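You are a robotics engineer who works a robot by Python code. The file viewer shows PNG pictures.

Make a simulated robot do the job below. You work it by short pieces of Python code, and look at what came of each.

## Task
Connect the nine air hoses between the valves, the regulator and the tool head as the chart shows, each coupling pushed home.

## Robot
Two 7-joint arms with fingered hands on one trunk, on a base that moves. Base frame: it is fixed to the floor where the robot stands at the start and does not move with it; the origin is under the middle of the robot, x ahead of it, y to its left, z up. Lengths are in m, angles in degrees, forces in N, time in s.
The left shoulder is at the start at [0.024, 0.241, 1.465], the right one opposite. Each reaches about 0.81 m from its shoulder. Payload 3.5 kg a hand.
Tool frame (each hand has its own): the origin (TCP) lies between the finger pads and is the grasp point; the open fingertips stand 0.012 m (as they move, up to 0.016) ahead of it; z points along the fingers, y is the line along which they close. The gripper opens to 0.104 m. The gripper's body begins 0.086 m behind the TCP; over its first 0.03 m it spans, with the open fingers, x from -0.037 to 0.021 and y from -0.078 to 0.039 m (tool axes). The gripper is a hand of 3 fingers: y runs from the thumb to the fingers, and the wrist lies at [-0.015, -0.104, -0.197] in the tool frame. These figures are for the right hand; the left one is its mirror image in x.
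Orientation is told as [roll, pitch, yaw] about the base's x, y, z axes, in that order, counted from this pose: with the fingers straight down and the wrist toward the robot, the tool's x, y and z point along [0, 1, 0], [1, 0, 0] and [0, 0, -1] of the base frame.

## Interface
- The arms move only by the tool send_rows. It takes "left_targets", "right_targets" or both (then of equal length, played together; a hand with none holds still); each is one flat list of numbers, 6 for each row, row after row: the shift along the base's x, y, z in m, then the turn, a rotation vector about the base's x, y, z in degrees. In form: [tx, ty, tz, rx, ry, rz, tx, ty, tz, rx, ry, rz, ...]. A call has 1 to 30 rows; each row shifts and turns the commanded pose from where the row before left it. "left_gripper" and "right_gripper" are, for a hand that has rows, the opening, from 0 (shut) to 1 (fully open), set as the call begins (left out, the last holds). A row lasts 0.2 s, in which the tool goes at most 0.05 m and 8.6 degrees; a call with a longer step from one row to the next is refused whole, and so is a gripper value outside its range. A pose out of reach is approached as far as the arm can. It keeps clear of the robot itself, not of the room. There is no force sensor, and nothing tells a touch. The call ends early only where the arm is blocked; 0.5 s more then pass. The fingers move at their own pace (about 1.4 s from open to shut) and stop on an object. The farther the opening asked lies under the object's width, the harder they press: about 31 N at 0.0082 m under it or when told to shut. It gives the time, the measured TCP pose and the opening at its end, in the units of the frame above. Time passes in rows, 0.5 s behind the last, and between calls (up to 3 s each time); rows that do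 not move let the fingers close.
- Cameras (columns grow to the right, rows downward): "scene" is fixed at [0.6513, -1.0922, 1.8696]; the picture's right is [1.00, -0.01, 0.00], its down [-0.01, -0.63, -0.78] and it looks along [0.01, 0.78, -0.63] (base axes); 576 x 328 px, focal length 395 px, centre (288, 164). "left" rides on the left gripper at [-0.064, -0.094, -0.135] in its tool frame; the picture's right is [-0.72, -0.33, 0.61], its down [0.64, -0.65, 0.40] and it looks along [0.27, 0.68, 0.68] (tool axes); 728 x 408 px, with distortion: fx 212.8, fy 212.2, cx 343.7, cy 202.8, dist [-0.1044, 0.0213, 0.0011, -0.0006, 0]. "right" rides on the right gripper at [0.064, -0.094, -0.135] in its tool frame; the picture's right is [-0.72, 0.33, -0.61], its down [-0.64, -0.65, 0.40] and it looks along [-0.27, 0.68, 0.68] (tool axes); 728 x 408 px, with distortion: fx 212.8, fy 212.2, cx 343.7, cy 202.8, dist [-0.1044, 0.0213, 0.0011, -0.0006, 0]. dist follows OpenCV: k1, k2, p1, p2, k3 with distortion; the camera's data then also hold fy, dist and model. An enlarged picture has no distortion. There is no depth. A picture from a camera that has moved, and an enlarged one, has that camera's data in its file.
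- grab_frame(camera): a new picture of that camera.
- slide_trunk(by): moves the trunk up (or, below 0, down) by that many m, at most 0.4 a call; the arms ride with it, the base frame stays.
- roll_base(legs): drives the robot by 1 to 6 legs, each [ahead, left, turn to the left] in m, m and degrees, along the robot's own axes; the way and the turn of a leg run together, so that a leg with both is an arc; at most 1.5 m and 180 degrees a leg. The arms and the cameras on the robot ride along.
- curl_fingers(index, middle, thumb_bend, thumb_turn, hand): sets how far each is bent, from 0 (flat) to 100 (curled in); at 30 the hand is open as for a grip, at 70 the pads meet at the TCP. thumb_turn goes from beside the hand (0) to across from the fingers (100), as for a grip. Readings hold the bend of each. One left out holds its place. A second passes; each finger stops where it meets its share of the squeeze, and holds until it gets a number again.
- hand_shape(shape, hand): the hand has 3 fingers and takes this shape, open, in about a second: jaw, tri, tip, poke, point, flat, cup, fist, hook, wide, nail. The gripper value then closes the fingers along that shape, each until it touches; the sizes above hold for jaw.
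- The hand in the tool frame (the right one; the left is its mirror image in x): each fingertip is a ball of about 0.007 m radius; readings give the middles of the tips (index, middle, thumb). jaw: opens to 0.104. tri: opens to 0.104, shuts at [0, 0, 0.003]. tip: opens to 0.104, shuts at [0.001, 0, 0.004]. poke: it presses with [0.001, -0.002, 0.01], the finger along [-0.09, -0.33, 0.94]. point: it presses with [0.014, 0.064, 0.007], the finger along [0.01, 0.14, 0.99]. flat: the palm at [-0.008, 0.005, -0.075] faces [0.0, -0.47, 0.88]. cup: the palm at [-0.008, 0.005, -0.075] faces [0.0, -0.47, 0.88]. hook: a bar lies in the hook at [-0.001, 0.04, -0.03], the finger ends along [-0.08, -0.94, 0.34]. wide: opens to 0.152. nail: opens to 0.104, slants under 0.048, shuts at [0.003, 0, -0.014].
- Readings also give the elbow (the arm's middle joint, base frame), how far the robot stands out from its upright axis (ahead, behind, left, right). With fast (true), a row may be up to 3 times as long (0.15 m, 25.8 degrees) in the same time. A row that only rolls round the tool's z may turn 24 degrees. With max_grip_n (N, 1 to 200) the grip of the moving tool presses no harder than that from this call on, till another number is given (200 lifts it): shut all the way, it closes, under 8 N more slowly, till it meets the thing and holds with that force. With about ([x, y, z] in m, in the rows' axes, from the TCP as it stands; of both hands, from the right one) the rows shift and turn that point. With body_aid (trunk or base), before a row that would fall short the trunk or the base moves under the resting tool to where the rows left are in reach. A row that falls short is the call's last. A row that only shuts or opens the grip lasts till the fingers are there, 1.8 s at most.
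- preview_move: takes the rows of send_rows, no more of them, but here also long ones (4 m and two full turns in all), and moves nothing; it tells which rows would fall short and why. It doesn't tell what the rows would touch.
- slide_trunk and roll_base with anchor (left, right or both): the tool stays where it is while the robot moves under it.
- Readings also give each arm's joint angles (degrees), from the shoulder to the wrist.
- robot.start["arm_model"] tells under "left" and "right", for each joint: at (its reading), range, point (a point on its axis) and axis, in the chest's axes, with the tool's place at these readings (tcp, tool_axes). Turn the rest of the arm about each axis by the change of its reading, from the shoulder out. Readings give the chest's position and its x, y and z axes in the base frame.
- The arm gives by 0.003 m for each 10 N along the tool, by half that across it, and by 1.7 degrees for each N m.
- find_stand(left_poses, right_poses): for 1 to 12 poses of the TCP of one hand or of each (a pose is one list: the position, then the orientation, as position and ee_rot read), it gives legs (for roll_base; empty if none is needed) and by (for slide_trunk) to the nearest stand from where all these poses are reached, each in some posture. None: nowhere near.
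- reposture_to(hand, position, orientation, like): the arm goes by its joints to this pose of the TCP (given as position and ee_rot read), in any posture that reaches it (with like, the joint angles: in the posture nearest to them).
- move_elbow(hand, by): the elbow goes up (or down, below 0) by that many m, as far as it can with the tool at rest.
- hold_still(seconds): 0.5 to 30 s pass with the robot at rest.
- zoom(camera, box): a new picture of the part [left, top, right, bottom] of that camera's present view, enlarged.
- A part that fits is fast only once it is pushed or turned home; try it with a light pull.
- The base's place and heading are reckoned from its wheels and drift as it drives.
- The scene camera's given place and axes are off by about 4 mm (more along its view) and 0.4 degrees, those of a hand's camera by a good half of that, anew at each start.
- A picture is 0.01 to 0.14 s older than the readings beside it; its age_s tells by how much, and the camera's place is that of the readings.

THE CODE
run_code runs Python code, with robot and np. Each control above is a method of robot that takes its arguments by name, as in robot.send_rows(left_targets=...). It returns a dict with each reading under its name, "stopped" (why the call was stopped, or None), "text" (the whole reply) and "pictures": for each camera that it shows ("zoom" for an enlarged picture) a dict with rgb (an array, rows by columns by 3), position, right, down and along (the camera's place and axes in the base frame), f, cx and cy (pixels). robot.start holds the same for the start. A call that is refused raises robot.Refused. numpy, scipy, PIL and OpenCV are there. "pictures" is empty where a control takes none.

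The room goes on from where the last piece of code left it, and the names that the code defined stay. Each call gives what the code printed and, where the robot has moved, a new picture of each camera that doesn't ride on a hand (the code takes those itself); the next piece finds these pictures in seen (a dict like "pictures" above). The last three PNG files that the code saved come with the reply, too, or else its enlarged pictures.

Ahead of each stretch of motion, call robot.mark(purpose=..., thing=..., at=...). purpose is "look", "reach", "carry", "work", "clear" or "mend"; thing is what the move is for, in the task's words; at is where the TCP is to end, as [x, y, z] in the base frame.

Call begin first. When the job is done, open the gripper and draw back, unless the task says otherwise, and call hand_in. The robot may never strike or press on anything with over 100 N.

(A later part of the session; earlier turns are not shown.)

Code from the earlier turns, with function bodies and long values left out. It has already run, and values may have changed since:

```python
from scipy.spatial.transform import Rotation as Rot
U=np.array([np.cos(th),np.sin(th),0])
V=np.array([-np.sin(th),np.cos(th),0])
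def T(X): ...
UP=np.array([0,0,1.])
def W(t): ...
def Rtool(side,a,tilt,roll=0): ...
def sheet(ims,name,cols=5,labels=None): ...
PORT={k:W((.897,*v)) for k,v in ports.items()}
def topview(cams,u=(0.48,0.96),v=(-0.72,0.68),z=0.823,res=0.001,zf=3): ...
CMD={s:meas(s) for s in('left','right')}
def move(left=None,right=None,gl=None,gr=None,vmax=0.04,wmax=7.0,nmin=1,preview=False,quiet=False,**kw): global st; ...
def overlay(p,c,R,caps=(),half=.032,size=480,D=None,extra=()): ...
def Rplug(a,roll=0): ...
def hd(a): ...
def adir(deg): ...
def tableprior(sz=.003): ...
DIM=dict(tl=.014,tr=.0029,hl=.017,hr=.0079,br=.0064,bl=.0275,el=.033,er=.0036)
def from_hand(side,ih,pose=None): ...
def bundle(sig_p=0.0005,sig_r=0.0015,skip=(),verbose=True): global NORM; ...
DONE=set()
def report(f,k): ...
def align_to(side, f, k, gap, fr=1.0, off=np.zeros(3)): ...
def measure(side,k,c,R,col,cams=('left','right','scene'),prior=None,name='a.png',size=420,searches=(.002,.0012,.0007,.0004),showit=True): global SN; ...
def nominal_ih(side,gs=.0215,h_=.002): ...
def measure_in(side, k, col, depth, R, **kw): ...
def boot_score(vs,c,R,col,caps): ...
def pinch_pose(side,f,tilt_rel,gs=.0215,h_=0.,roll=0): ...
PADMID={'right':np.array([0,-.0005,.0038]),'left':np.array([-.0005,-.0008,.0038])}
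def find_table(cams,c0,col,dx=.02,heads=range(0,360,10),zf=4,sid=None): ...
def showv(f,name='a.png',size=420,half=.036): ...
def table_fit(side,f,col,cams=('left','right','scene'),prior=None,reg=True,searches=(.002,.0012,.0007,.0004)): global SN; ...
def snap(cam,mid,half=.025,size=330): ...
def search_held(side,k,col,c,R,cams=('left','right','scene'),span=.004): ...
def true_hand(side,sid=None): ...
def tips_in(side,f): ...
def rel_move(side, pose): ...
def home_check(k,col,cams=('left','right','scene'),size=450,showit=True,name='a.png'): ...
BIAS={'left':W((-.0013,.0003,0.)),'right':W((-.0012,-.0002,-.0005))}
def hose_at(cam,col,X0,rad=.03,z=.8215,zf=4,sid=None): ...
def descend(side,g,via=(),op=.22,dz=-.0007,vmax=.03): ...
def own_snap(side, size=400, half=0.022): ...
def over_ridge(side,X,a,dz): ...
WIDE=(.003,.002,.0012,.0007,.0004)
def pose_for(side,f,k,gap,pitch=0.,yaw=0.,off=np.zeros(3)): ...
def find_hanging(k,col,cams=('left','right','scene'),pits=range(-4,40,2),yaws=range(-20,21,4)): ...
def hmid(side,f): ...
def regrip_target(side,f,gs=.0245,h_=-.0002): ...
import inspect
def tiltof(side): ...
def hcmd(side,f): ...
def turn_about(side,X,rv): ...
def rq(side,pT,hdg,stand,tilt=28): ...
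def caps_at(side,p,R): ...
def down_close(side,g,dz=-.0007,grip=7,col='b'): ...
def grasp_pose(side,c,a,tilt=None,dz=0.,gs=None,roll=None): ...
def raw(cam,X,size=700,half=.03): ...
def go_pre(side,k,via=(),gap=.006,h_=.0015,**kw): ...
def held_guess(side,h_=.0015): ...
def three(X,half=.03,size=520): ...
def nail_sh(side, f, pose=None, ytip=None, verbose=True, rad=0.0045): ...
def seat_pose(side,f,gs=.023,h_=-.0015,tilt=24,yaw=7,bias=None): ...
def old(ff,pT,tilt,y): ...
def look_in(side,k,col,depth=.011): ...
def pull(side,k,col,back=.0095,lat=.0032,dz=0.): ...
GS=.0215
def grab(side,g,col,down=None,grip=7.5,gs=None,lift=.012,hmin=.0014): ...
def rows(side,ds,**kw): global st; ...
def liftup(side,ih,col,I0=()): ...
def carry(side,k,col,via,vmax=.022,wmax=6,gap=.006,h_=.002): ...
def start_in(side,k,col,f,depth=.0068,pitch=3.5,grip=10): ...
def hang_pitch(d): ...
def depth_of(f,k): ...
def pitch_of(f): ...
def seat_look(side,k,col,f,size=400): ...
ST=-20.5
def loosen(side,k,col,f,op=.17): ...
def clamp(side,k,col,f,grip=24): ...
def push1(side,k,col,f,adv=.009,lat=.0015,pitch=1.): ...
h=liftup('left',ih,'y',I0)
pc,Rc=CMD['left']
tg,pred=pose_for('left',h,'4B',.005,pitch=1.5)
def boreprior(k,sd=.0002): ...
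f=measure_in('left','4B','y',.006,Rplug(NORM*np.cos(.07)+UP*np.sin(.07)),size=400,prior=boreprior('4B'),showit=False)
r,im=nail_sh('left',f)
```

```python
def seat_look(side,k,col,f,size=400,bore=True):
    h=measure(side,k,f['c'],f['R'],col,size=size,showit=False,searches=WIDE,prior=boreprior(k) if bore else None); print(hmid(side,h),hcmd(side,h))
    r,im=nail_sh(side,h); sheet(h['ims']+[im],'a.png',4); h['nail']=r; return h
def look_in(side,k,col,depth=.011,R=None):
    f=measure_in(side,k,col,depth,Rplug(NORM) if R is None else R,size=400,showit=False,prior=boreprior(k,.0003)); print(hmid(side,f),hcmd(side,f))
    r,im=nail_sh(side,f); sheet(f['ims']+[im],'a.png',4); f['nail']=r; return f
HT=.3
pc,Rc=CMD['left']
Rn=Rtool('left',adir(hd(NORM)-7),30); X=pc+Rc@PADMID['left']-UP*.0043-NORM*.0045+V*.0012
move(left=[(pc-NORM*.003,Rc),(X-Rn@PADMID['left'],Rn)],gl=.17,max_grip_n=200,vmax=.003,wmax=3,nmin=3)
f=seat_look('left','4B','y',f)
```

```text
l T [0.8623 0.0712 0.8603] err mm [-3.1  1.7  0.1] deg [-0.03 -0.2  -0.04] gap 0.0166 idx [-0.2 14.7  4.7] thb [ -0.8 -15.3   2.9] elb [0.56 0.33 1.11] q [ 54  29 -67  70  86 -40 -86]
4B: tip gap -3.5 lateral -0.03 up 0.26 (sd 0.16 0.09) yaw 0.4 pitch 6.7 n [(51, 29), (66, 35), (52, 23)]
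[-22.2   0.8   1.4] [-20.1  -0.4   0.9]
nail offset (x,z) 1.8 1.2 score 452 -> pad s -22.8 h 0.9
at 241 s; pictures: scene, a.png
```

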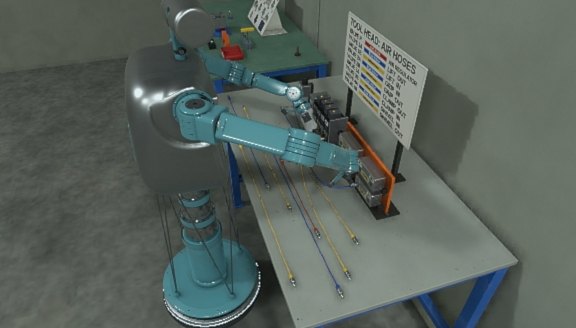

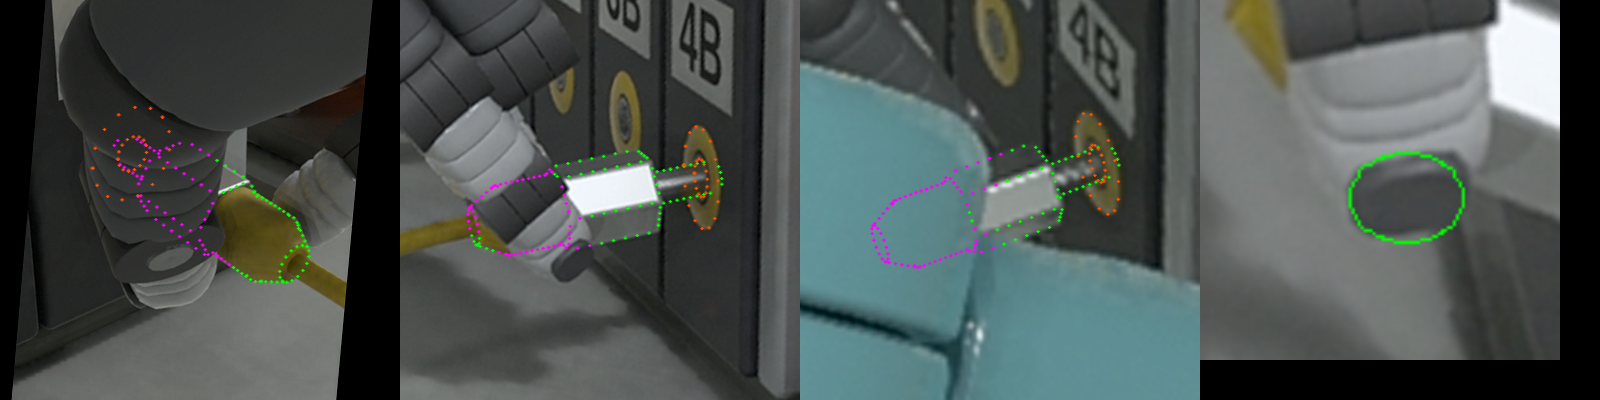

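```python
def soft_close(side,k,col,f,ht=None,st_=None):
    ht=HT if ht is None else ht; st_=ST if st_ is None else st_
    Rp=Rplug(f['R'][:,0]); d=Rp@np.array([np.clip(st_-f['nail'][0],-3,3),0,ht-f['nail'][2]])/1000; print('shift',(T(d)*1000).round(1))
    if np.linalg.norm(d)>.0007: rows(side,[d])
    rows(side,[np.zeros(3)]*3,**{side+'_gripper':0.},max_grip_n=7)
    return seat_look(side,k,col,f)
f=soft_close('left','4B','y',f,ht=0.,st_=-21.5)
```

```text
shift [ 1.4  0.  -0.8]
l T [0.8645 0.0694 0.8574] err mm [-2.3 -0.1 -2. ] deg [-0.01 -0.1  -0.04] gap 0.0186 idx [-0.4 16.2  4.4] thb [  0.5 -17.    2.2] elb [0.56 0.33 1.1 ] q [ 54  28 -67  70  86 -40 -87]
l T [0.8642 0.0698 0.8572] err mm [-2.6  0.3 -2.2] deg [-0.01 -0.1  -0.04] gap 0.0103 idx [-0.4 11.4  4.2] thb [ -1.  -12.8   2.8] elb [0.56 0.33 1.1 ] q [ 54  28 -67  70  86 -40 -86]
4B: tip gap -3.3 lateral 0.01 up 0.22 (sd 0.16 0.10) yaw 0.6 pitch 4.7 n [(44, 26), (58, 30), (46, 24)]
[-20.6   0.6  -3.2] [-18.6  -0.4  -1.2]
nail offset (x,z) 1.6 -1.0 score 429 -> pad s -21.8 h -1.7
at 244 s; pictures: scene, a.png
```

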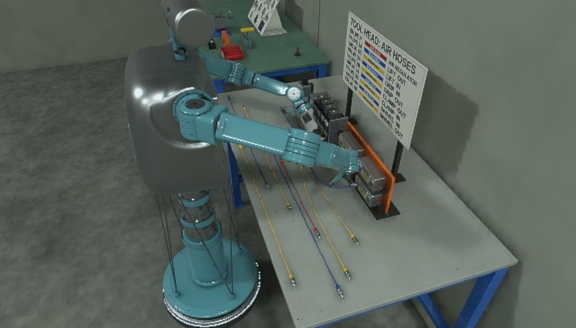

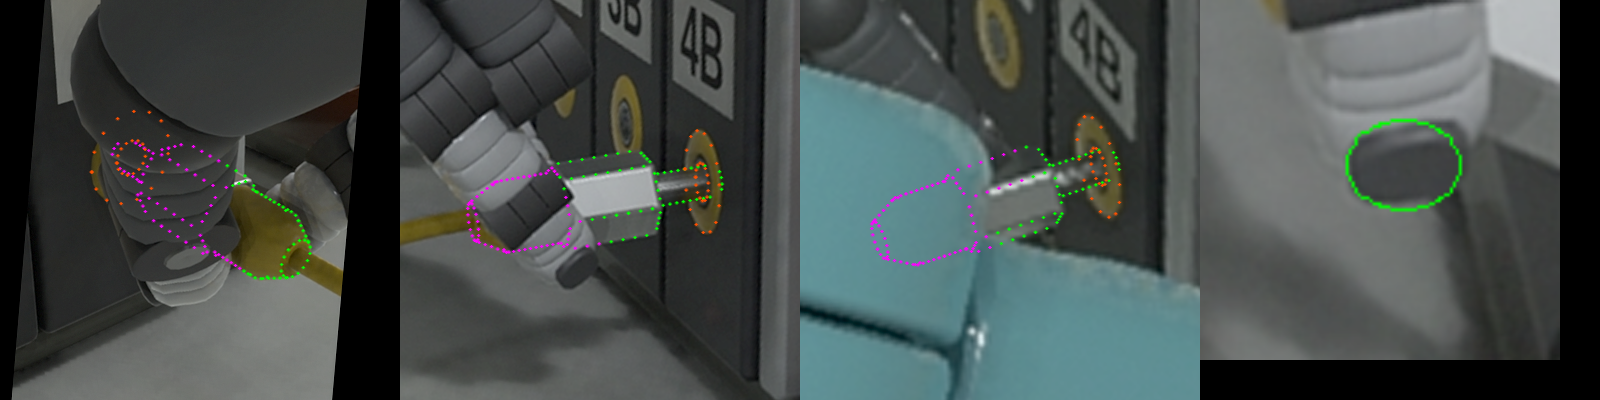

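```python
def push1(side,k,col,f,adv=.009,lat=.0015,pitch=0.,up=0.,grip=22):
    m=1 if side=='right' else -1; d=depth_of(f,k)
    t1,pred=pose_for(side,f,k,-d-.001,pitch=pitch); tipoff=f['c']+f['R'][:,0]*DIM['tl']-PORT[k]; tipoff-=NORM*(tipoff@NORM)
    p1=t1[0]+tipoff
    move(**{side:[(p1,t1[1]),(p1+NORM*(adv-.001)-V*lat*m+UP*up,t1[1])],'g'+side[0]:0},vmax=.0028,wmax=3,max_grip_n=grip)
    return look_in(side,k,col,.010)
f=push1('left','4B','y',f,adv=.011,up=.001)
```

```text
l T [0.8708 0.0716 0.8601] err mm [-7.   0.3 -3. ] deg [ 0.04  0.38 -0.15] gap 0.01 idx [-0.4  9.5  3.1] thb [ -1.7 -10.4   2.3] elb [0.58 0.31 1.1 ] q [ 57  24 -65  61  92 -47 -91]
4B: tip gap -8.8 lateral 0.02 up 0.18 (sd 0.24 0.14) yaw -0.6 pitch -1.6 n [(41, 22), (63, 27), (42, 13)]
[-20.2   1.7  -4.7] [-13.    0.9  -0.9]
nail offset (x,z) 0.2 0.8 score 277 -> pad s -20.5 h -4.9
at 245 s; pictures: scene, a.png
```

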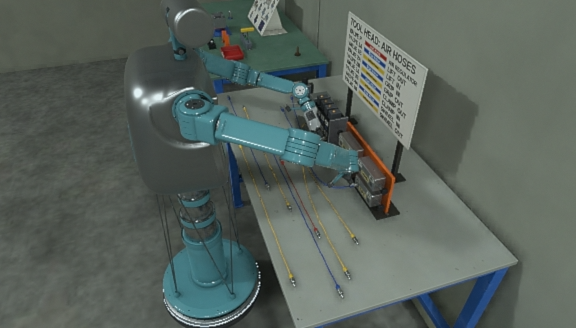

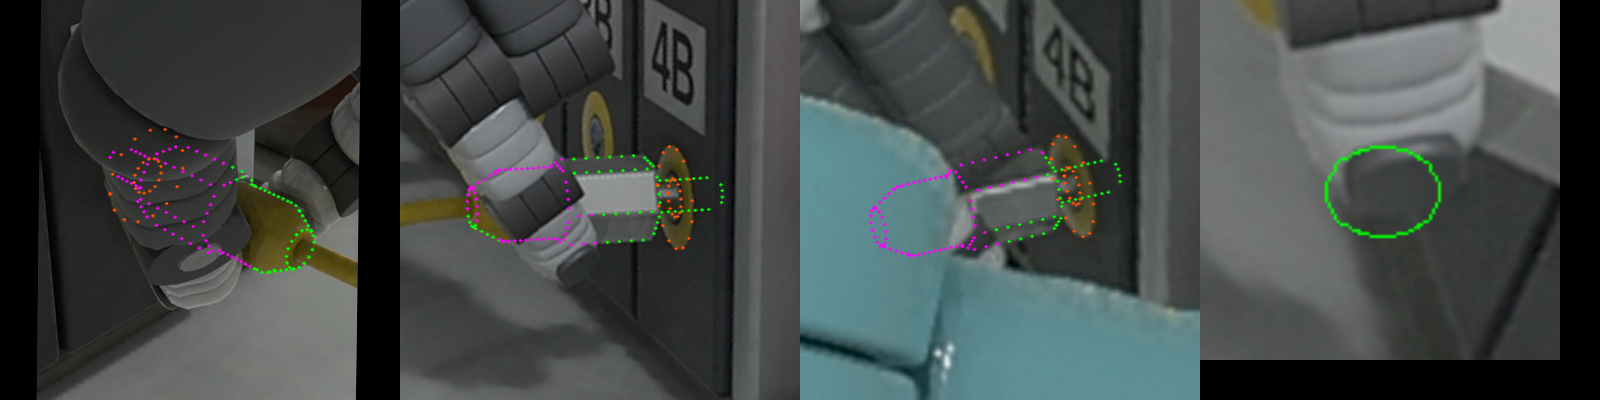

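```python
src=inspect.getsource(nail_sh).replace("msk=(rr<1.42).astype(np.float32)","msk=((rr<1.42)*np.where(k[:,None]<.0003,1.,.25)).astype(np.float32)")
exec(src)
r,im=nail_sh('left',f); f['nail']=r
def reseat(side,k,col,f,back,up,lat=0.,op=.17):
    pc,Rc=CMD[side]
    move(**{side:[(pc-NORM*back*.8,Rc)]},vmax=.005,quiet=True)
    move(**{side:[(pc-NORM*back+UP*up+V*lat,Rc)],'g'+side[0]:op},max_grip_n=200,vmax=.003,nmin=3)
    return seat_look(side,k,col,f)
f=reseat('left','4B','y',f,back=.006,up=.002,lat=-.0008)
```

```text
nail offset (x,z) 4.4 -0.2 score 248 -> pad s -17.2 h -2.1
l T [0.8705 0.0719 0.8649] err mm [-1.4  1.4 -0.2] deg [ 0.06 -0.23  0.06] gap 0.0163 idx [-1.  11.2  2.7] thb [ -0.7 -13.1   1.6] elb [0.57 0.32 1.11] q [ 57  26 -66  64  90 -47 -89]
4B: tip gap -8.9 lateral -0.11 up 0.13 (sd 0.19 0.12) yaw -0.8 pitch -0.5 n [(47, 25), (72, 33), (51, 21)]
[-20.1   0.8   1.8] [-19.1  -0.    1.6]
nail offset (x,z) 0.8 0.2 score 287 -> pad s -20.8 h 1.4
at 248 s; pictures: scene, a.png
```

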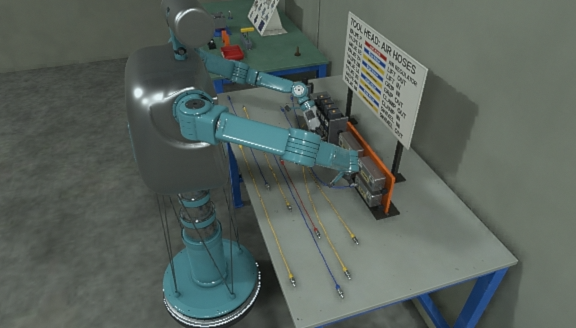

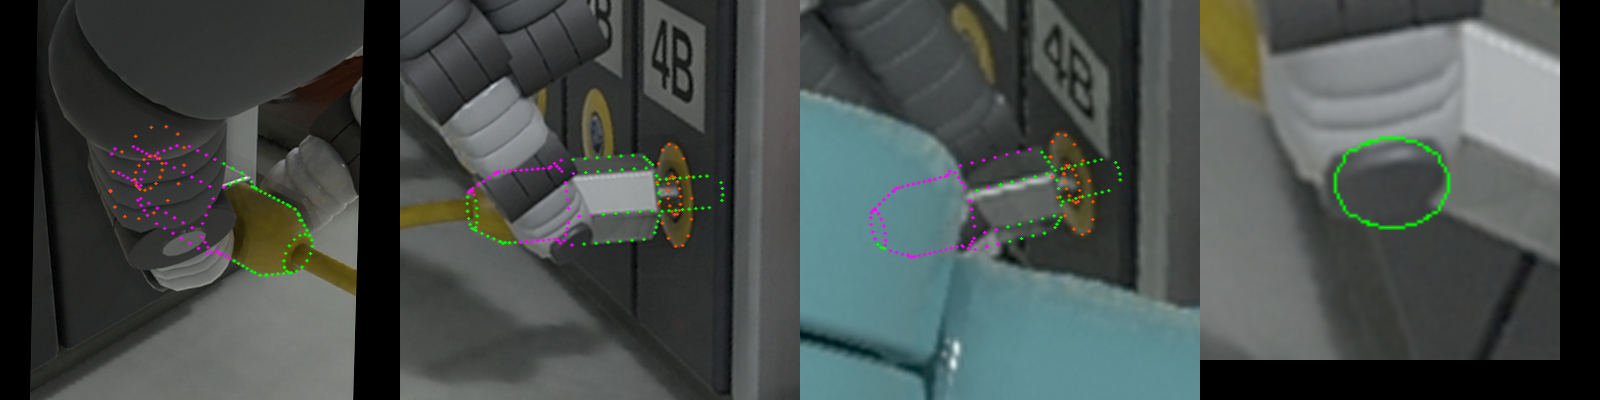

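```python
def push2(side,k,col,adv,lat,up=0.,close=None):
    m=1 if side=='right' else -1; n=int(np.ceil(adv/.003)); d=(NORM*adv-V*lat*m+UP*up)/n
    if close: rows(side,[np.zeros(3)]*2+[d]*n,**{side+'_gripper':0.},max_grip_n=close)
    else: rows(side,[d]*n)
    return look_in(side,k,col,.012)
f=push2('left','4B','y',.011,.002,up=-.0003,close=24)
```

```text
l T [0.8758 0.0717 0.8649] err mm [-7.1 -0.7  0.1] deg [-0.08  0.19 -0.25] gap 0.0127 idx [-0.7 10.3  2.3] thb [ -4.7 -10.1   2.3] elb [0.58 0.31 1.11] q [ 58  24 -65  60  92 -48 -91]
4B: tip gap -13.4 lateral 0.31 up 0.41 (sd 0.28 0.15) yaw 0.3 pitch 1.7 n [(36, 24), (77, 23), (61, 17)]
[-19.9   0.2   3.1] [-12.6   2.2   2.1]
nail offset (x,z) 4.4 0.0 score 314 -> pad s -17.1 h 4.1
at 249 s; pictures: scene, a.png
```

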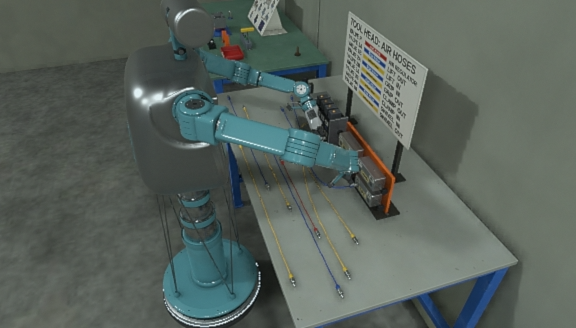

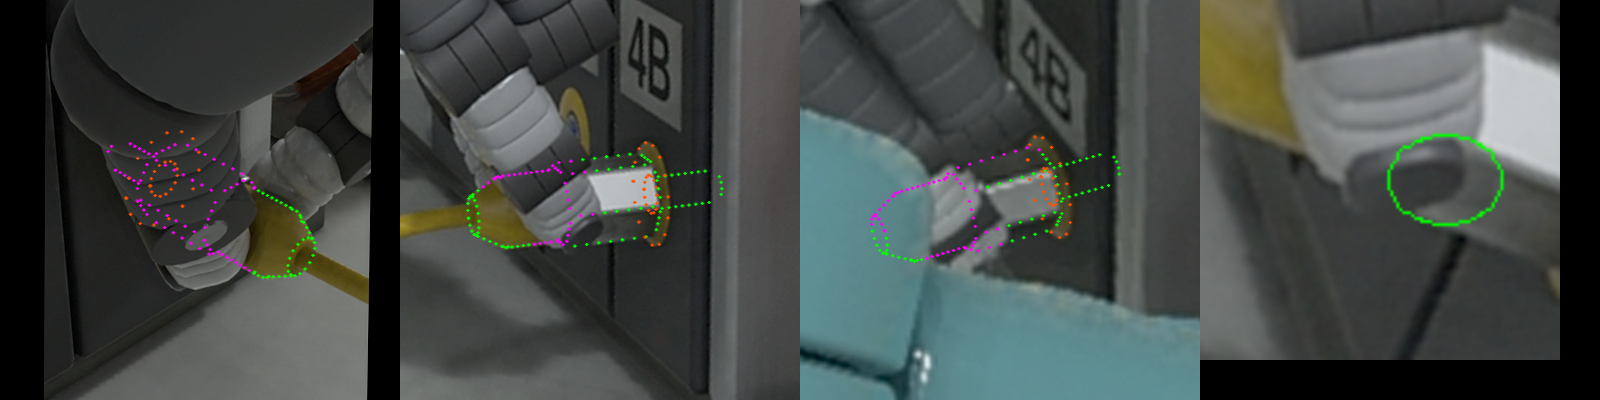

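```python
f=pull('left','4B','y',back=.0105,lat=.002,dz=-.0015)
ims=topview(['left','right','scene'],u=(.5,.94),v=(-.72,.3),res=.001)
sheet(ims,'b.png',1)
```

```text
l T [0.873 0.072 0.864] err mm [0.7 1.5 0.7] deg [-0.06 -0.41  0.26] gap 0.0128 idx [-1.  10.8  2.8] thb [ -0.3 -11.    2.1] elb [0.58 0.31 1.11] q [ 58  25 -67  63  92 -46 -89]
4B: tip gap -13.5 lateral -0.08 up 0.44 (sd 0.27 0.16) yaw -1.9 pitch 2.4 n [(40, 26), (73, 27), (48, 20)]
[-22.9  -0.6   2.2] [-23.2  -0.8   1.4]
nail offset (x,z) 0.8 0.0 score 293 -> pad s -22.5 h 2.3
at 250 s; pictures: scene, a.png, b.png
```

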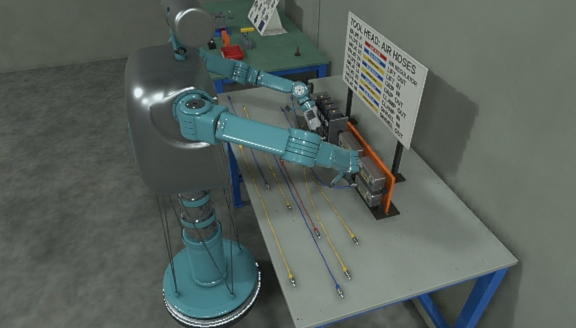

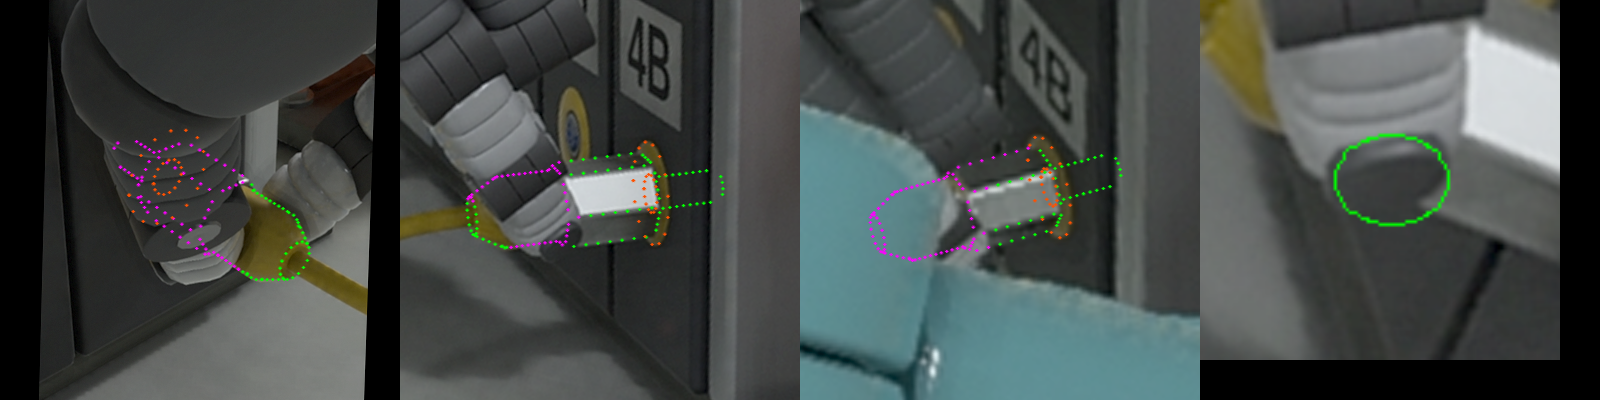

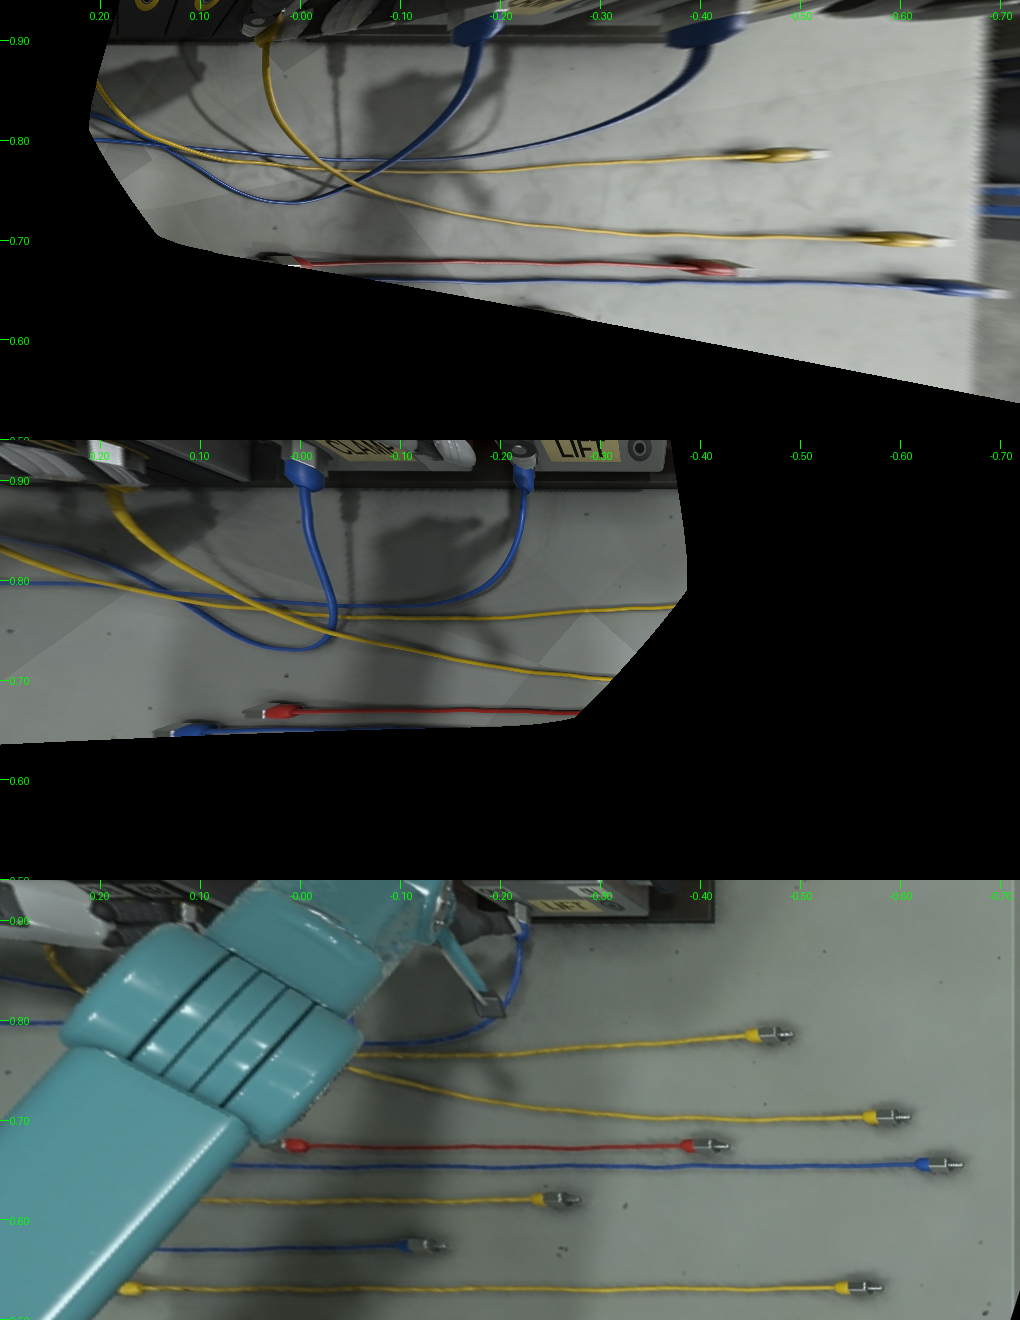

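```python
DONE.add('4B')
def release(side,k,col,op=.22):
    pc,Rc=CMD[side]
    robot.mark(purpose='clear',thing={'y':'yellow','b':'blue','r':'red'}[col]+' hose coupling at '+k.replace('_',' '),at=[float(x) for x in pc+UP*.028-NORM*.014])
    move(**{side:[(pc,Rc)],'g'+side[0]:op},max_grip_n=200,nmin=1,quiet=True)
    return [(pc+UP*.02-NORM*.006,Rc),(pc+UP*.028-NORM*.014,Rtool(side,NORM,25))]
gY4=find_table(('left','scene'),W((0.785,-0.455,.8277)),'y',dx=.014,heads=range(-110,-70,4),zf=6)
pg,Rg=grasp_pose('right',gY4['c'],gY4['R'][:,0]); print(T(pg))
wr=[(W((0.83,-0.33,0.895)),Rtool('right',adir(-35),28)),(pg+UP*.04+V*.015+U*.006,Rtool('right',adir(-80),28)),(pg+UP*.019,Rg)]
r=move(right=wr,vmax=.035,preview=True)
```

```text
coarse 19.0 c [ 0.7862 -0.478   0.8251] head -84.3 pitch -1.2 roll 1.7 n [(102, 31), (128, 55)] sd [0.07 0.1  0.11]
[ 0.7843 -0.4548  0.8324]
13 rows; every row is in reach
right fingertips at the last pose, as now bent (base frame): [[0.902, -0.197, 0.849], [0.874, -0.191, 0.897], [0.868, -0.211, 0.848]]
at 250 s; pictures: scene, 4793_zoom.png, 4794_zoom.png
```

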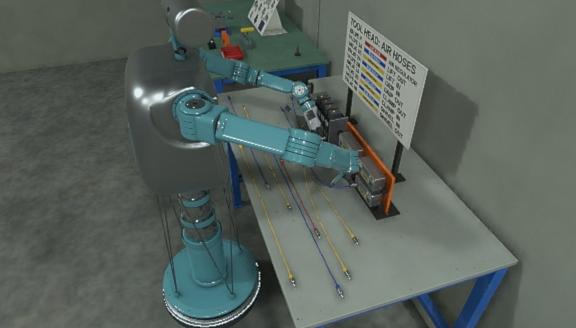

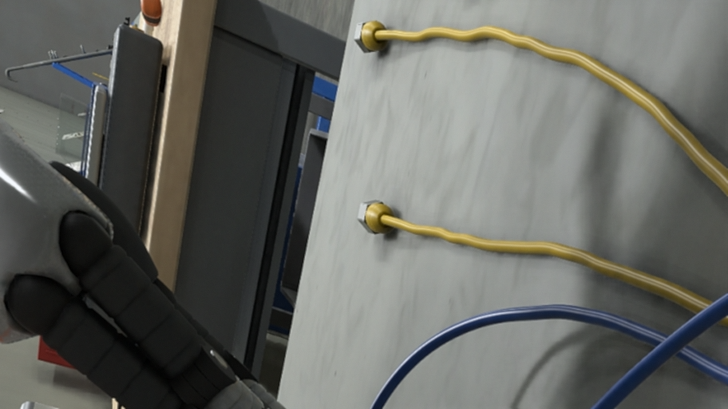

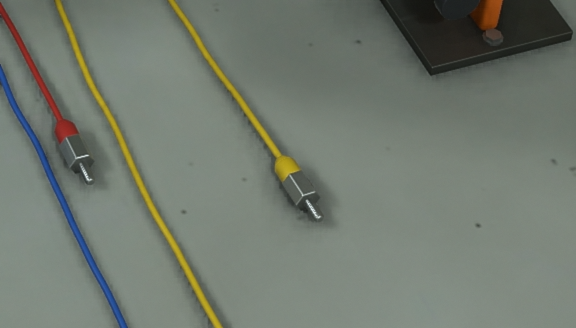

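```python
wl=release('left','4B','y')
robot.mark(purpose='reach',thing='yellow hose coupling for LIFT IN',at=[float(x) for x in pg])
move(left=wl,right=wr,gr=.2,vmax=.035)
gY4=table_fit('right',gY4,'y',prior=tableprior(.0015),searches=WIDE); print(hcmd('right',gY4),hmid('right',gY4)); showv(gY4,'a.png',size=450)
```

```text
l T [0.8549 0.0713 0.8914] err mm [-3.4  0.7  0.1] deg [ 0.1  -0.2   0.15] gap 0.0206 idx [-0.3 19.2  3.9] thb [ -0.4 -20.1   2.7] elb [0.57 0.35 1.12] q [ 59  32 -70  78  79 -42 -65]
r T [ 0.7849 -0.4534  0.8502] err mm [ 0.6  1.4 -1.2] deg [-0.18 -0.22 -0.28] gap 0.0197 idx [ 0.3 18.   4.2] thb [ -0.1 -18.1   2.6] elb [ 0.51 -0.52  1.21] q [  80   60 -121   99   10  -53   75]
c [ 0.7838 -0.4792  0.8273] head -87.9 pitch 1.0 roll 1.4 n [(96, 33), (68, 44), (117, 43)] sd [0.08 0.07 0.14] [array([-25.4,  21.1,  20.6]), array([-23.7, -15. ,  20.8])]
[-21.4   1.1  22. ] [-24.3   2.6  20.4]
at 255 s; pictures: scene, a.png
```

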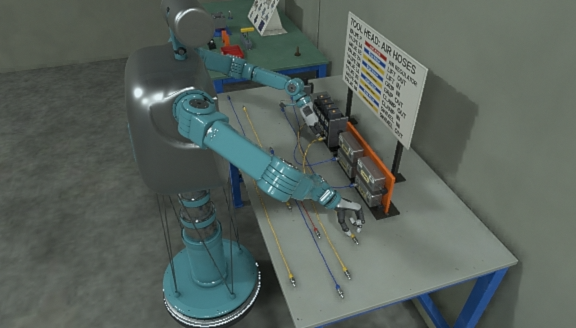

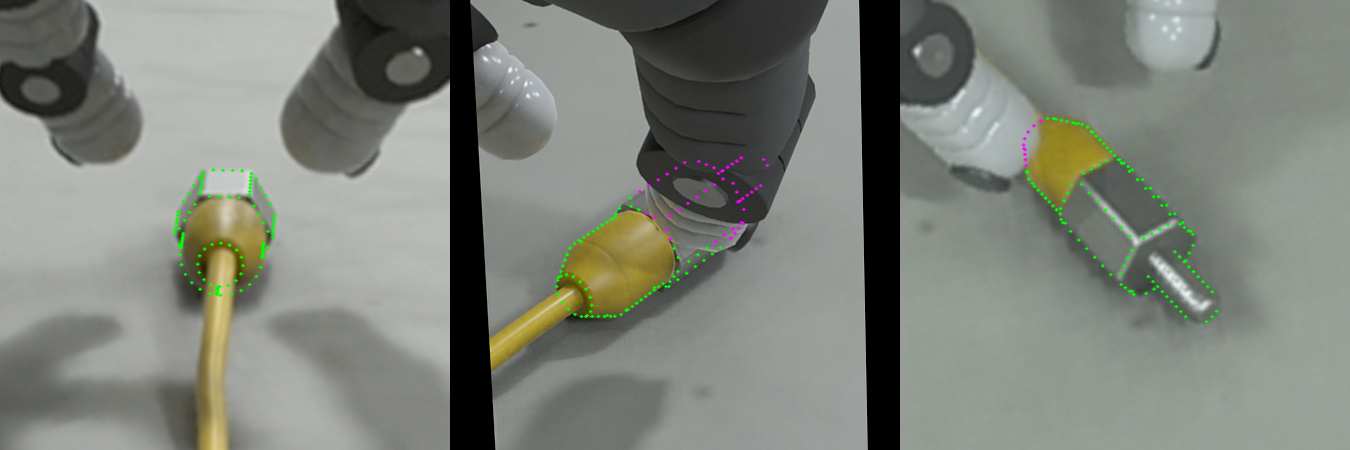

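```python
ROLL=1
h,ih,I0=grab('right',gY4,'y',hmin=.0012)
h=liftup('right',ih,'y',I0)
```

```text
shift [ -2.1  -2.9 -18.9]
r T [ 0.7827 -0.4569  0.8315] err mm [ 0.4  0.8 -1. ] deg [-0.1  -0.   -0.29] gap 0.0197 idx [ 0.3 18.   4.2] thb [ -0.1 -18.1   2.6] elb [ 0.52 -0.51  1.21] q [  78   57 -120   95   13  -54   77]
r T [ 0.7829 -0.457   0.8314] err mm [ 0.5  0.7 -1.1] deg [ 0.1  -0.1   0.02] gap 0.0055 idx [1.  8.9 4.4] thb [ -1.2 -12.7   3.7] elb [ 0.52 -0.51  1.2 ] q [  77   57 -120   95   12  -54   77]
c [ 0.7818 -0.4796  0.8277] head -87.6 pitch 1.2 roll 1.0 n [(58, 25), (45, 23), (101, 35)] sd [0.1  0.08 0.17] [array([-21.7,  12. ,  -0.3]), array([-20.2,  -9.6,   0.9])]
r T [ 0.7823 -0.4577  0.845 ] err mm [-0.  -0.  -0.6] deg [ 0.1  -0.1  -0.08] gap 0.0049 idx [ 0.6 10.4  5.3] thb [  0.3 -12.8   3. ] elb [ 0.51 -0.51  1.21] q [  79   59 -120   97   14  -55   75]
c [ 0.7825 -0.4799  0.8398] head -85.9 pitch -1.5 roll -0.1 n [(59, 16), (44, 22), (113, 66)] sd [0.08 0.09 0.16] [array([-20.8,  12.2,  -0.1]), array([-22.5, -11. ,   1.5])]
[-21.4   1.3   1.2]
at 259 s; pictures: scene, a.png
```

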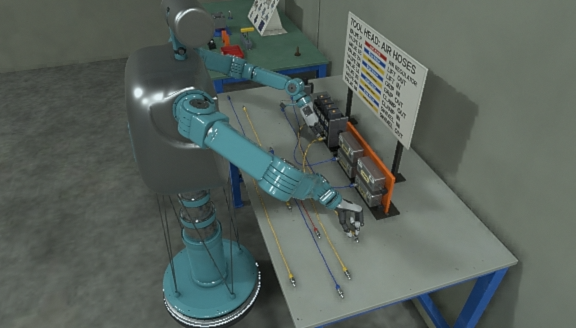

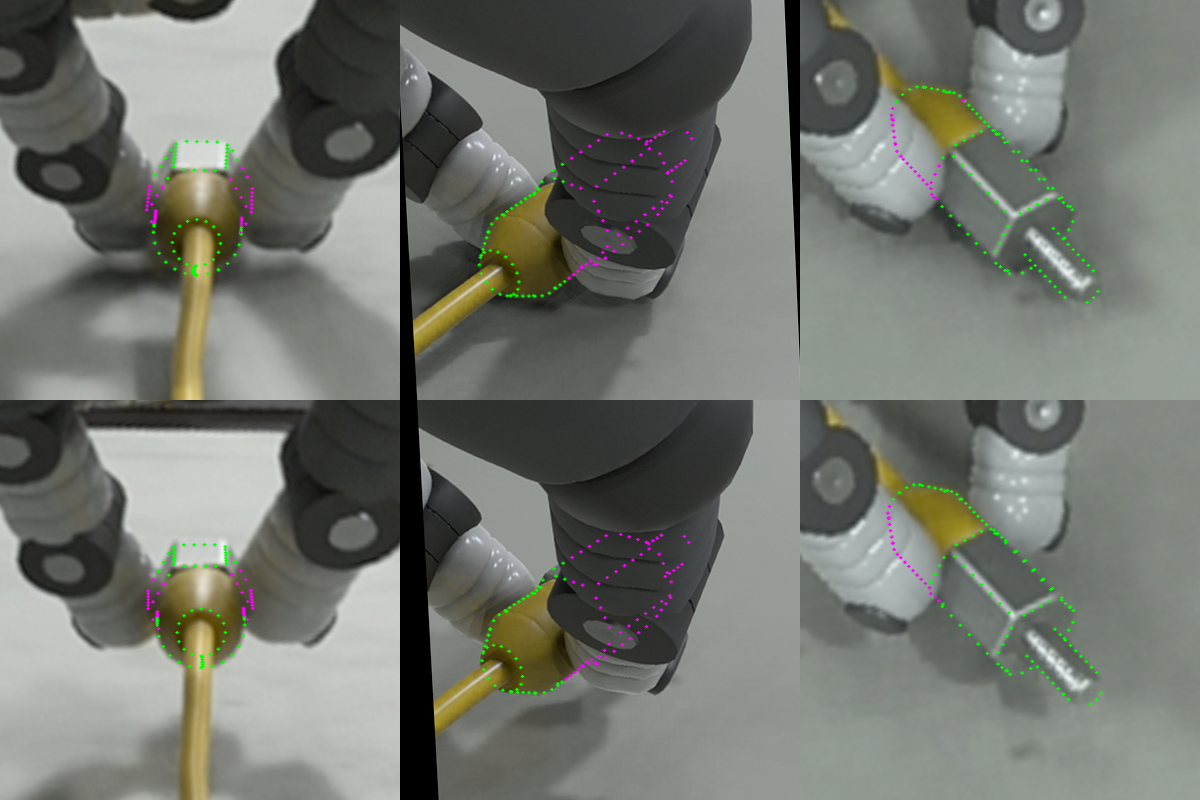

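```python
BIAS['right']=W((0,-.0003,.0003))
f=carry('right','LIFT_IN','y',[(W((0.80,-0.44,0.868)),Rtool('right',adir(-60),28)),(W((0.825,-0.385,0.874)),Rtool('right',adir(-22),28))],vmax=.018,wmax=5.5)
```

```text
r T [ 0.8543 -0.3374  0.8659] err mm [3.2 2.1 1.4] deg [ 0.    0.   -0.23] gap 0.0049 idx [ 0.6 10.4  5.3] thb [  0.3 -12.8   3. ] elb [ 0.56 -0.47  1.23] q [  88   47 -131   68   -2   29   37]
LIFT_IN: tip gap 6.3 lateral 1.81 up 0.26 (sd 0.17 0.10) yaw 0.7 pitch 0.8 n [(75, 41), (51, 39), (16, 13)]
[-18.6   0.4   2.5] [-21.2  -1.4   2.2]
nail offset (x,z) 2.4 -1.0 score 483 -> pad s -20.7 h 2.8
at 263 s; pictures: scene, a.png
```

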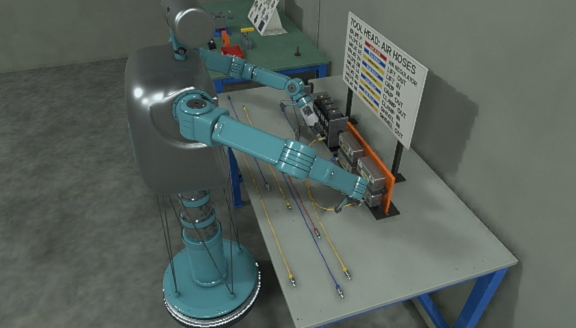

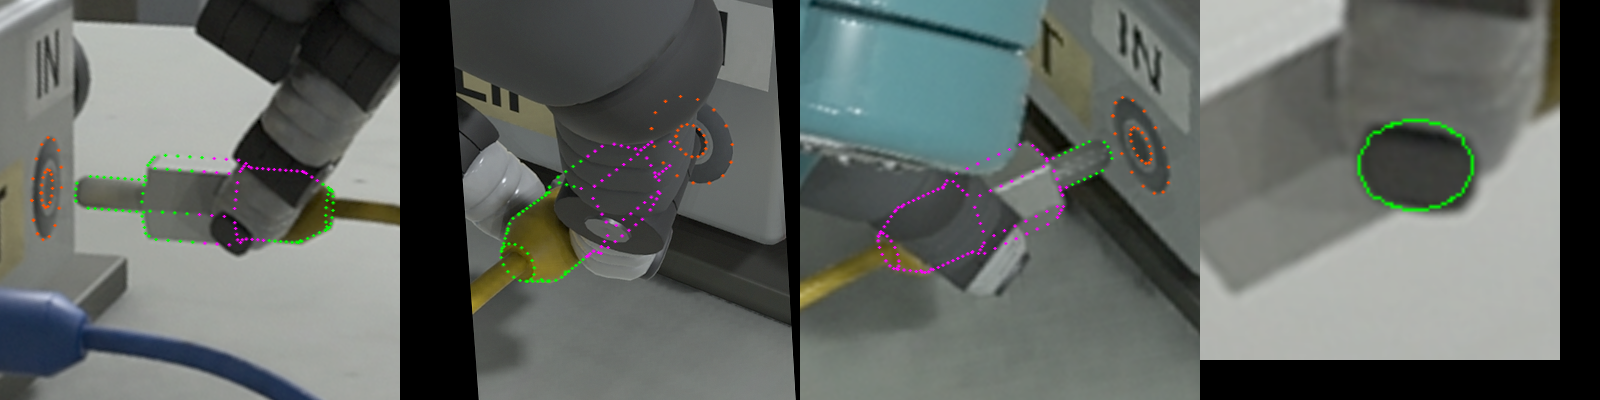

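```python
def start_in(side,k,col,f,depth=.0068,pitch=0.,grip=16,lat=.0008):
    m=1 if side=='right' else -1
    t1,_=pose_for(side,f,k,.0015,pitch=pitch); t2,pred=pose_for(side,f,k,-.003,pitch=pitch)
    robot.mark(purpose='work',thing={'y':'yellow','b':'blue','r':'red'}[col]+' hose coupling into '+k.replace('_',' '),at=[float(x) for x in t2[0]+NORM*.011])
    move(**{side:[t1,t2,(t2[0]+NORM*(depth-.003)-V*lat*m,t2[1])],'g'+side[0]:0},vmax=.003,wmax=2,max_grip_n=grip)
    return look_in(side,k,col,.007,Rplug(NORM*np.cos(.04)+UP*np.sin(.04)))
f=start_in('right','LIFT_IN','y',f,depth=.0095)
```

```text
r T [ 0.8687 -0.3415  0.8658] err mm [1.7 0.2 1.1] deg [ 0.3  -0.   -0.25] gap 0.0048 idx [2.1 3.7 2.6] thb [ 1.9 -6.1  0.8] elb [ 0.57 -0.47  1.22] q [  86   45 -127   61   -6   33   42]
LIFT_IN: tip gap -8.9 lateral -0.67 up -0.13 (sd 0.32 0.26) yaw -4.4 pitch -2.1 n [(95, 12), (21, 3), (14, 2)]
[-19.7  -3.5   2. ] [-20.4  -4.2   1. ]
nail offset (x,z) 1.0 -2.0 score 538 -> pad s -21.7 h 2.9
at 265 s; pictures: scene, a.png
```

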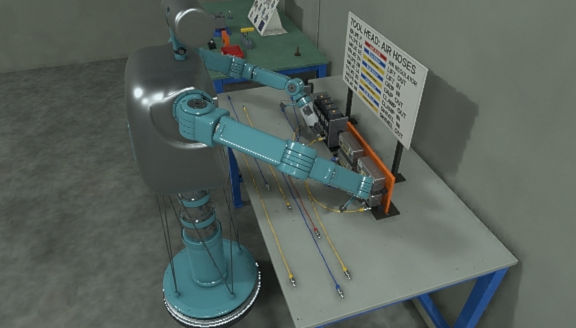

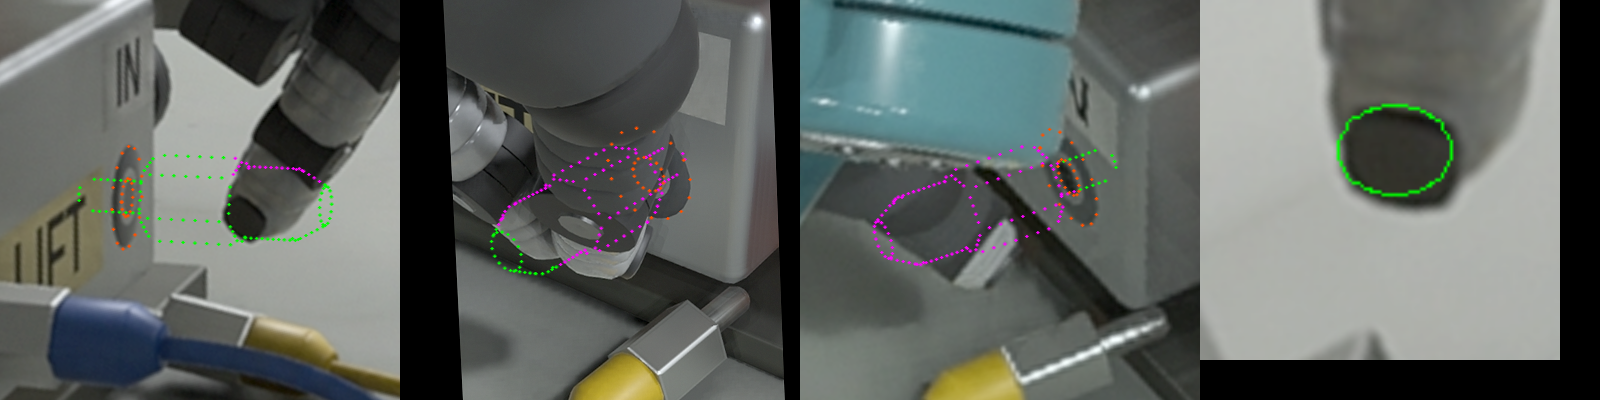

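```python
g=find_table(('left','right','scene'),W((0.865,-0.35,.8277)),'y',dx=.022,heads=range(-50,31,6),zf=5)
g=table_fit('right',g,'y',prior=tableprior(.003),searches=WIDE); print(T(g['c']-g['R'][:,0]*GS))
showv(g,'a.png',size=480,half=.04)
```

```text
coarse 27.2 c [ 0.8913 -0.3518  0.8266] head -0.1 pitch -2.9 roll 3.9 n [(121, 20), (117, 53), (119, 43)] sd [0.07 0.11 0.12]
c [ 0.8908 -0.3541  0.8293] head -5.7 pitch 3.3 roll 1.3 n [(119, 27), (118, 57), (121, 51)] sd [0.05 0.08 0.09] [array([-23.2,  14. ,  34.8]), array([-22.9,   4.2,  36.4])]
[ 0.8694 -0.3519  0.8281]
at 265 s; pictures: a.png
```

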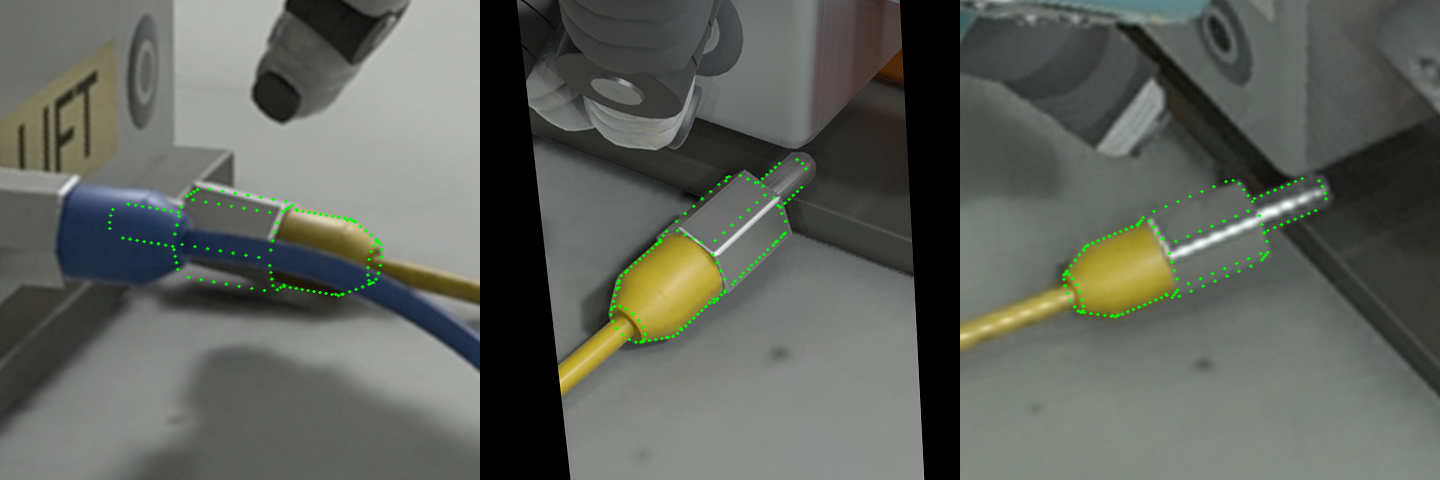

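```python
pg,Rg=grasp_pose('right',g['c'],g['R'][:,0]); pg=pg-W((.0015,0,.0005))
robot.mark(purpose='mend',thing='yellow hose coupling for LIFT IN',at=[float(x) for x in pg])
move(right=[(pg+UP*.016,Rg)],gr=.2,max_grip_n=200,vmax=.01,nmin=4)
g=table_fit('right',g,'y',prior=tableprior(.003)); print(hcmd('right',g),hmid('right',g))
h,ih,I0=grab('right',g,'y',hmin=.0008)
a_=adir(hd(h['R'][:,0]))
rows('right',[UP*.0012,UP*.0014-a_*.002,UP*.001-a_*.005,UP*.001-a_*.007,UP*.004-a_*.005])
c_,R_=from_hand('right',ih); h=table_fit('right',dict(c=c_,R=R_),'y',searches=WIDE); print(hmid('right',h))
sheet(I0+[overlay(q,h['c'],h['R'],h['caps'],size=400,half=.03) for q in h['vs']],'a.png',3)
```

```text
r T [ 0.8675 -0.3522  0.8489] err mm [ 1.3 -0.9  1. ] deg [-0.22 -0.18 -0.27] gap 0.0194 idx [-0.2 16.5  4.1] thb [ -0.1 -18.3   3.5] elb [ 0.56 -0.47  1.21] q [  82   46 -124   62   -4   29   40]
c [ 0.8907 -0.3535  0.829 ] head -5.6 pitch 3.4 roll -1.3 n [(104, 25), (73, 43), (39, 9)] sd [0.06 0.12 0.11] [array([-20. ,  15.1,  17.8]), array([-20.5, -19.7,  17.8])]
[-21.9  -0.9  17.1] [-20.4  -1.9  17.8]
shift [  0.2   1.6 -17. ]
r T [ 0.867  -0.3494  0.8329] err mm [0.8 0.2 2. ] deg [-0.12 -0.19 -0.36] gap 0.0194 idx [-0.2 16.5  4.1] thb [  0.1 -19.1   3.2] elb [ 0.56 -0.46  1.19] q [  78   44 -121   58   -3   29   38]
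r T [ 0.867  -0.3495  0.8326] err mm [0.7 0.1 1.7] deg [-0.22 -0.18 -0.36] gap 0.0106 idx [ 1.1 10.5  3.2] thb [ -0.1 -13.2   3.4] elb [ 0.56 -0.46  1.19] q [  78   44 -121   58   -3   29   38]
c [ 0.8908 -0.3519  0.829 ] head -5.4 pitch 3.7 roll -1.5 n [(72, 23), (46, 28), (44, 13)] sd [0.08 0.11 0.07] [array([-23.1,  10.5,   1.3]), array([-22.2, -13.2,   1.3])]
r T [ 0.8485 -0.3483  0.8399] err mm [ 1.1 -0.4  0.4] deg [-0.33 -0.27 -0.36] gap 0.0106 idx [ 1.1 10.5  3.2] thb [ -0.1 -13.2   3.4] elb [ 0.55 -0.48  1.21] q [  81   48 -123   67   -4   25   38]
c [ 0.8737 -0.351   0.8373] head -8.0 pitch 4.1 roll 19.8 n [(80, 28), (49, 29), (53, 14)] sd [0.09 0.14 0.07] [array([-26. ,   9.8,   1.4]), array([-24. , -13.9,   1.3])]
[-24.4  -1.2   1.1]
at 270 s; pictures: scene, a.png
```

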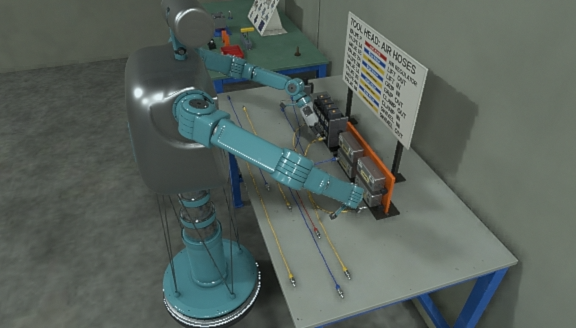

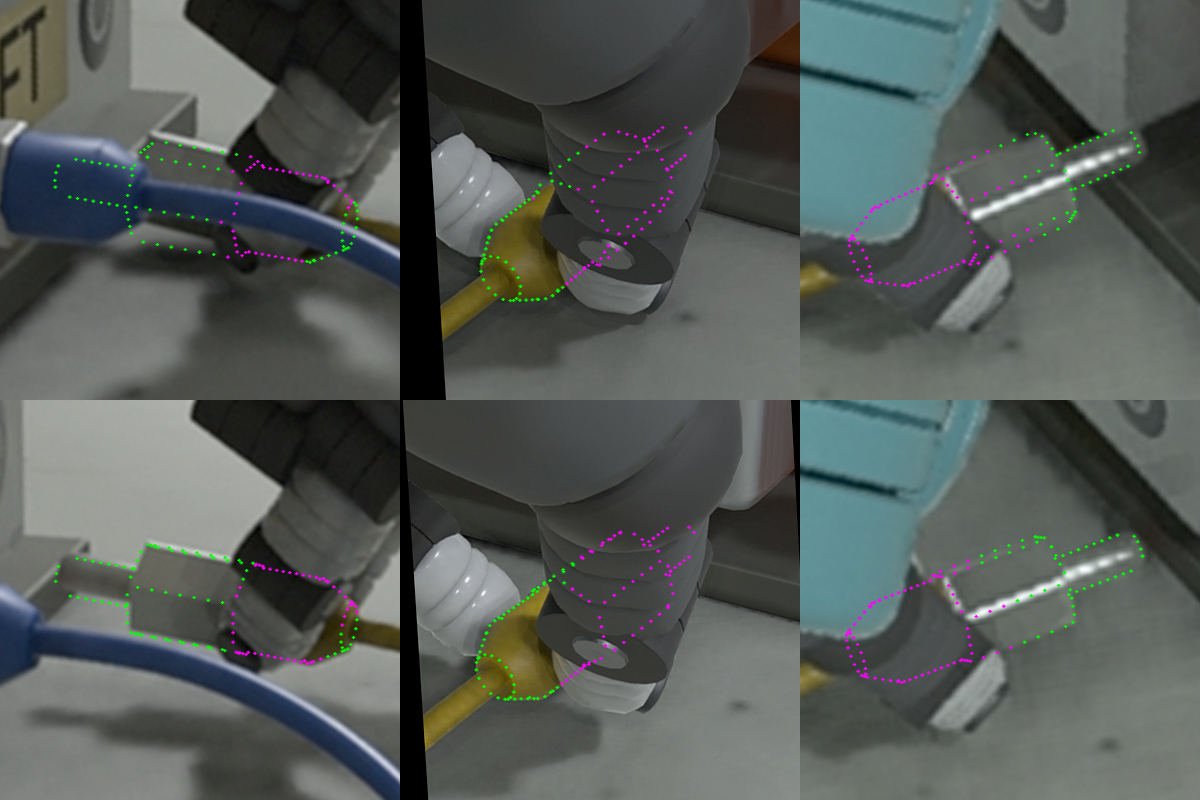

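```python
pc,Rc=CMD['right']
tg,pred=pose_for('right',h,'LIFT_IN',.005,pitch=4)
robot.mark(purpose='carry',thing='yellow hose coupling to LIFT IN',at=[float(x) for x in tg[0]])
move(right=[tg],vmax=.007,wmax=4)
f=seat_look('right','LIFT_IN','y',dict(c=pred[0],R=pred[1]),bore=False)
```

```text
r T [ 0.8494 -0.3424  0.8618] err mm [ 0.5 -1.6  1. ] deg [-0.04 -0.4   0.01] gap 0.0106 idx [ 1.1 10.5  3.2] thb [ -0.1 -13.2   3.4] elb [ 0.56 -0.48  1.22] q [  84   48 -125   65   -8   33   38]
LIFT_IN: tip gap 6.5 lateral -1.07 up 2.00 (sd 0.16 0.11) yaw -1.3 pitch 7.3 n [(81, 27), (54, 31), (34, 16)]
[-22.8  -1.9   1.2] [-23.3  -1.    0.9]
nail offset (x,z) -1.6 -0.2 score 453 -> pad s -22.8 h 2.4
at 272 s; pictures: scene, a.png
```

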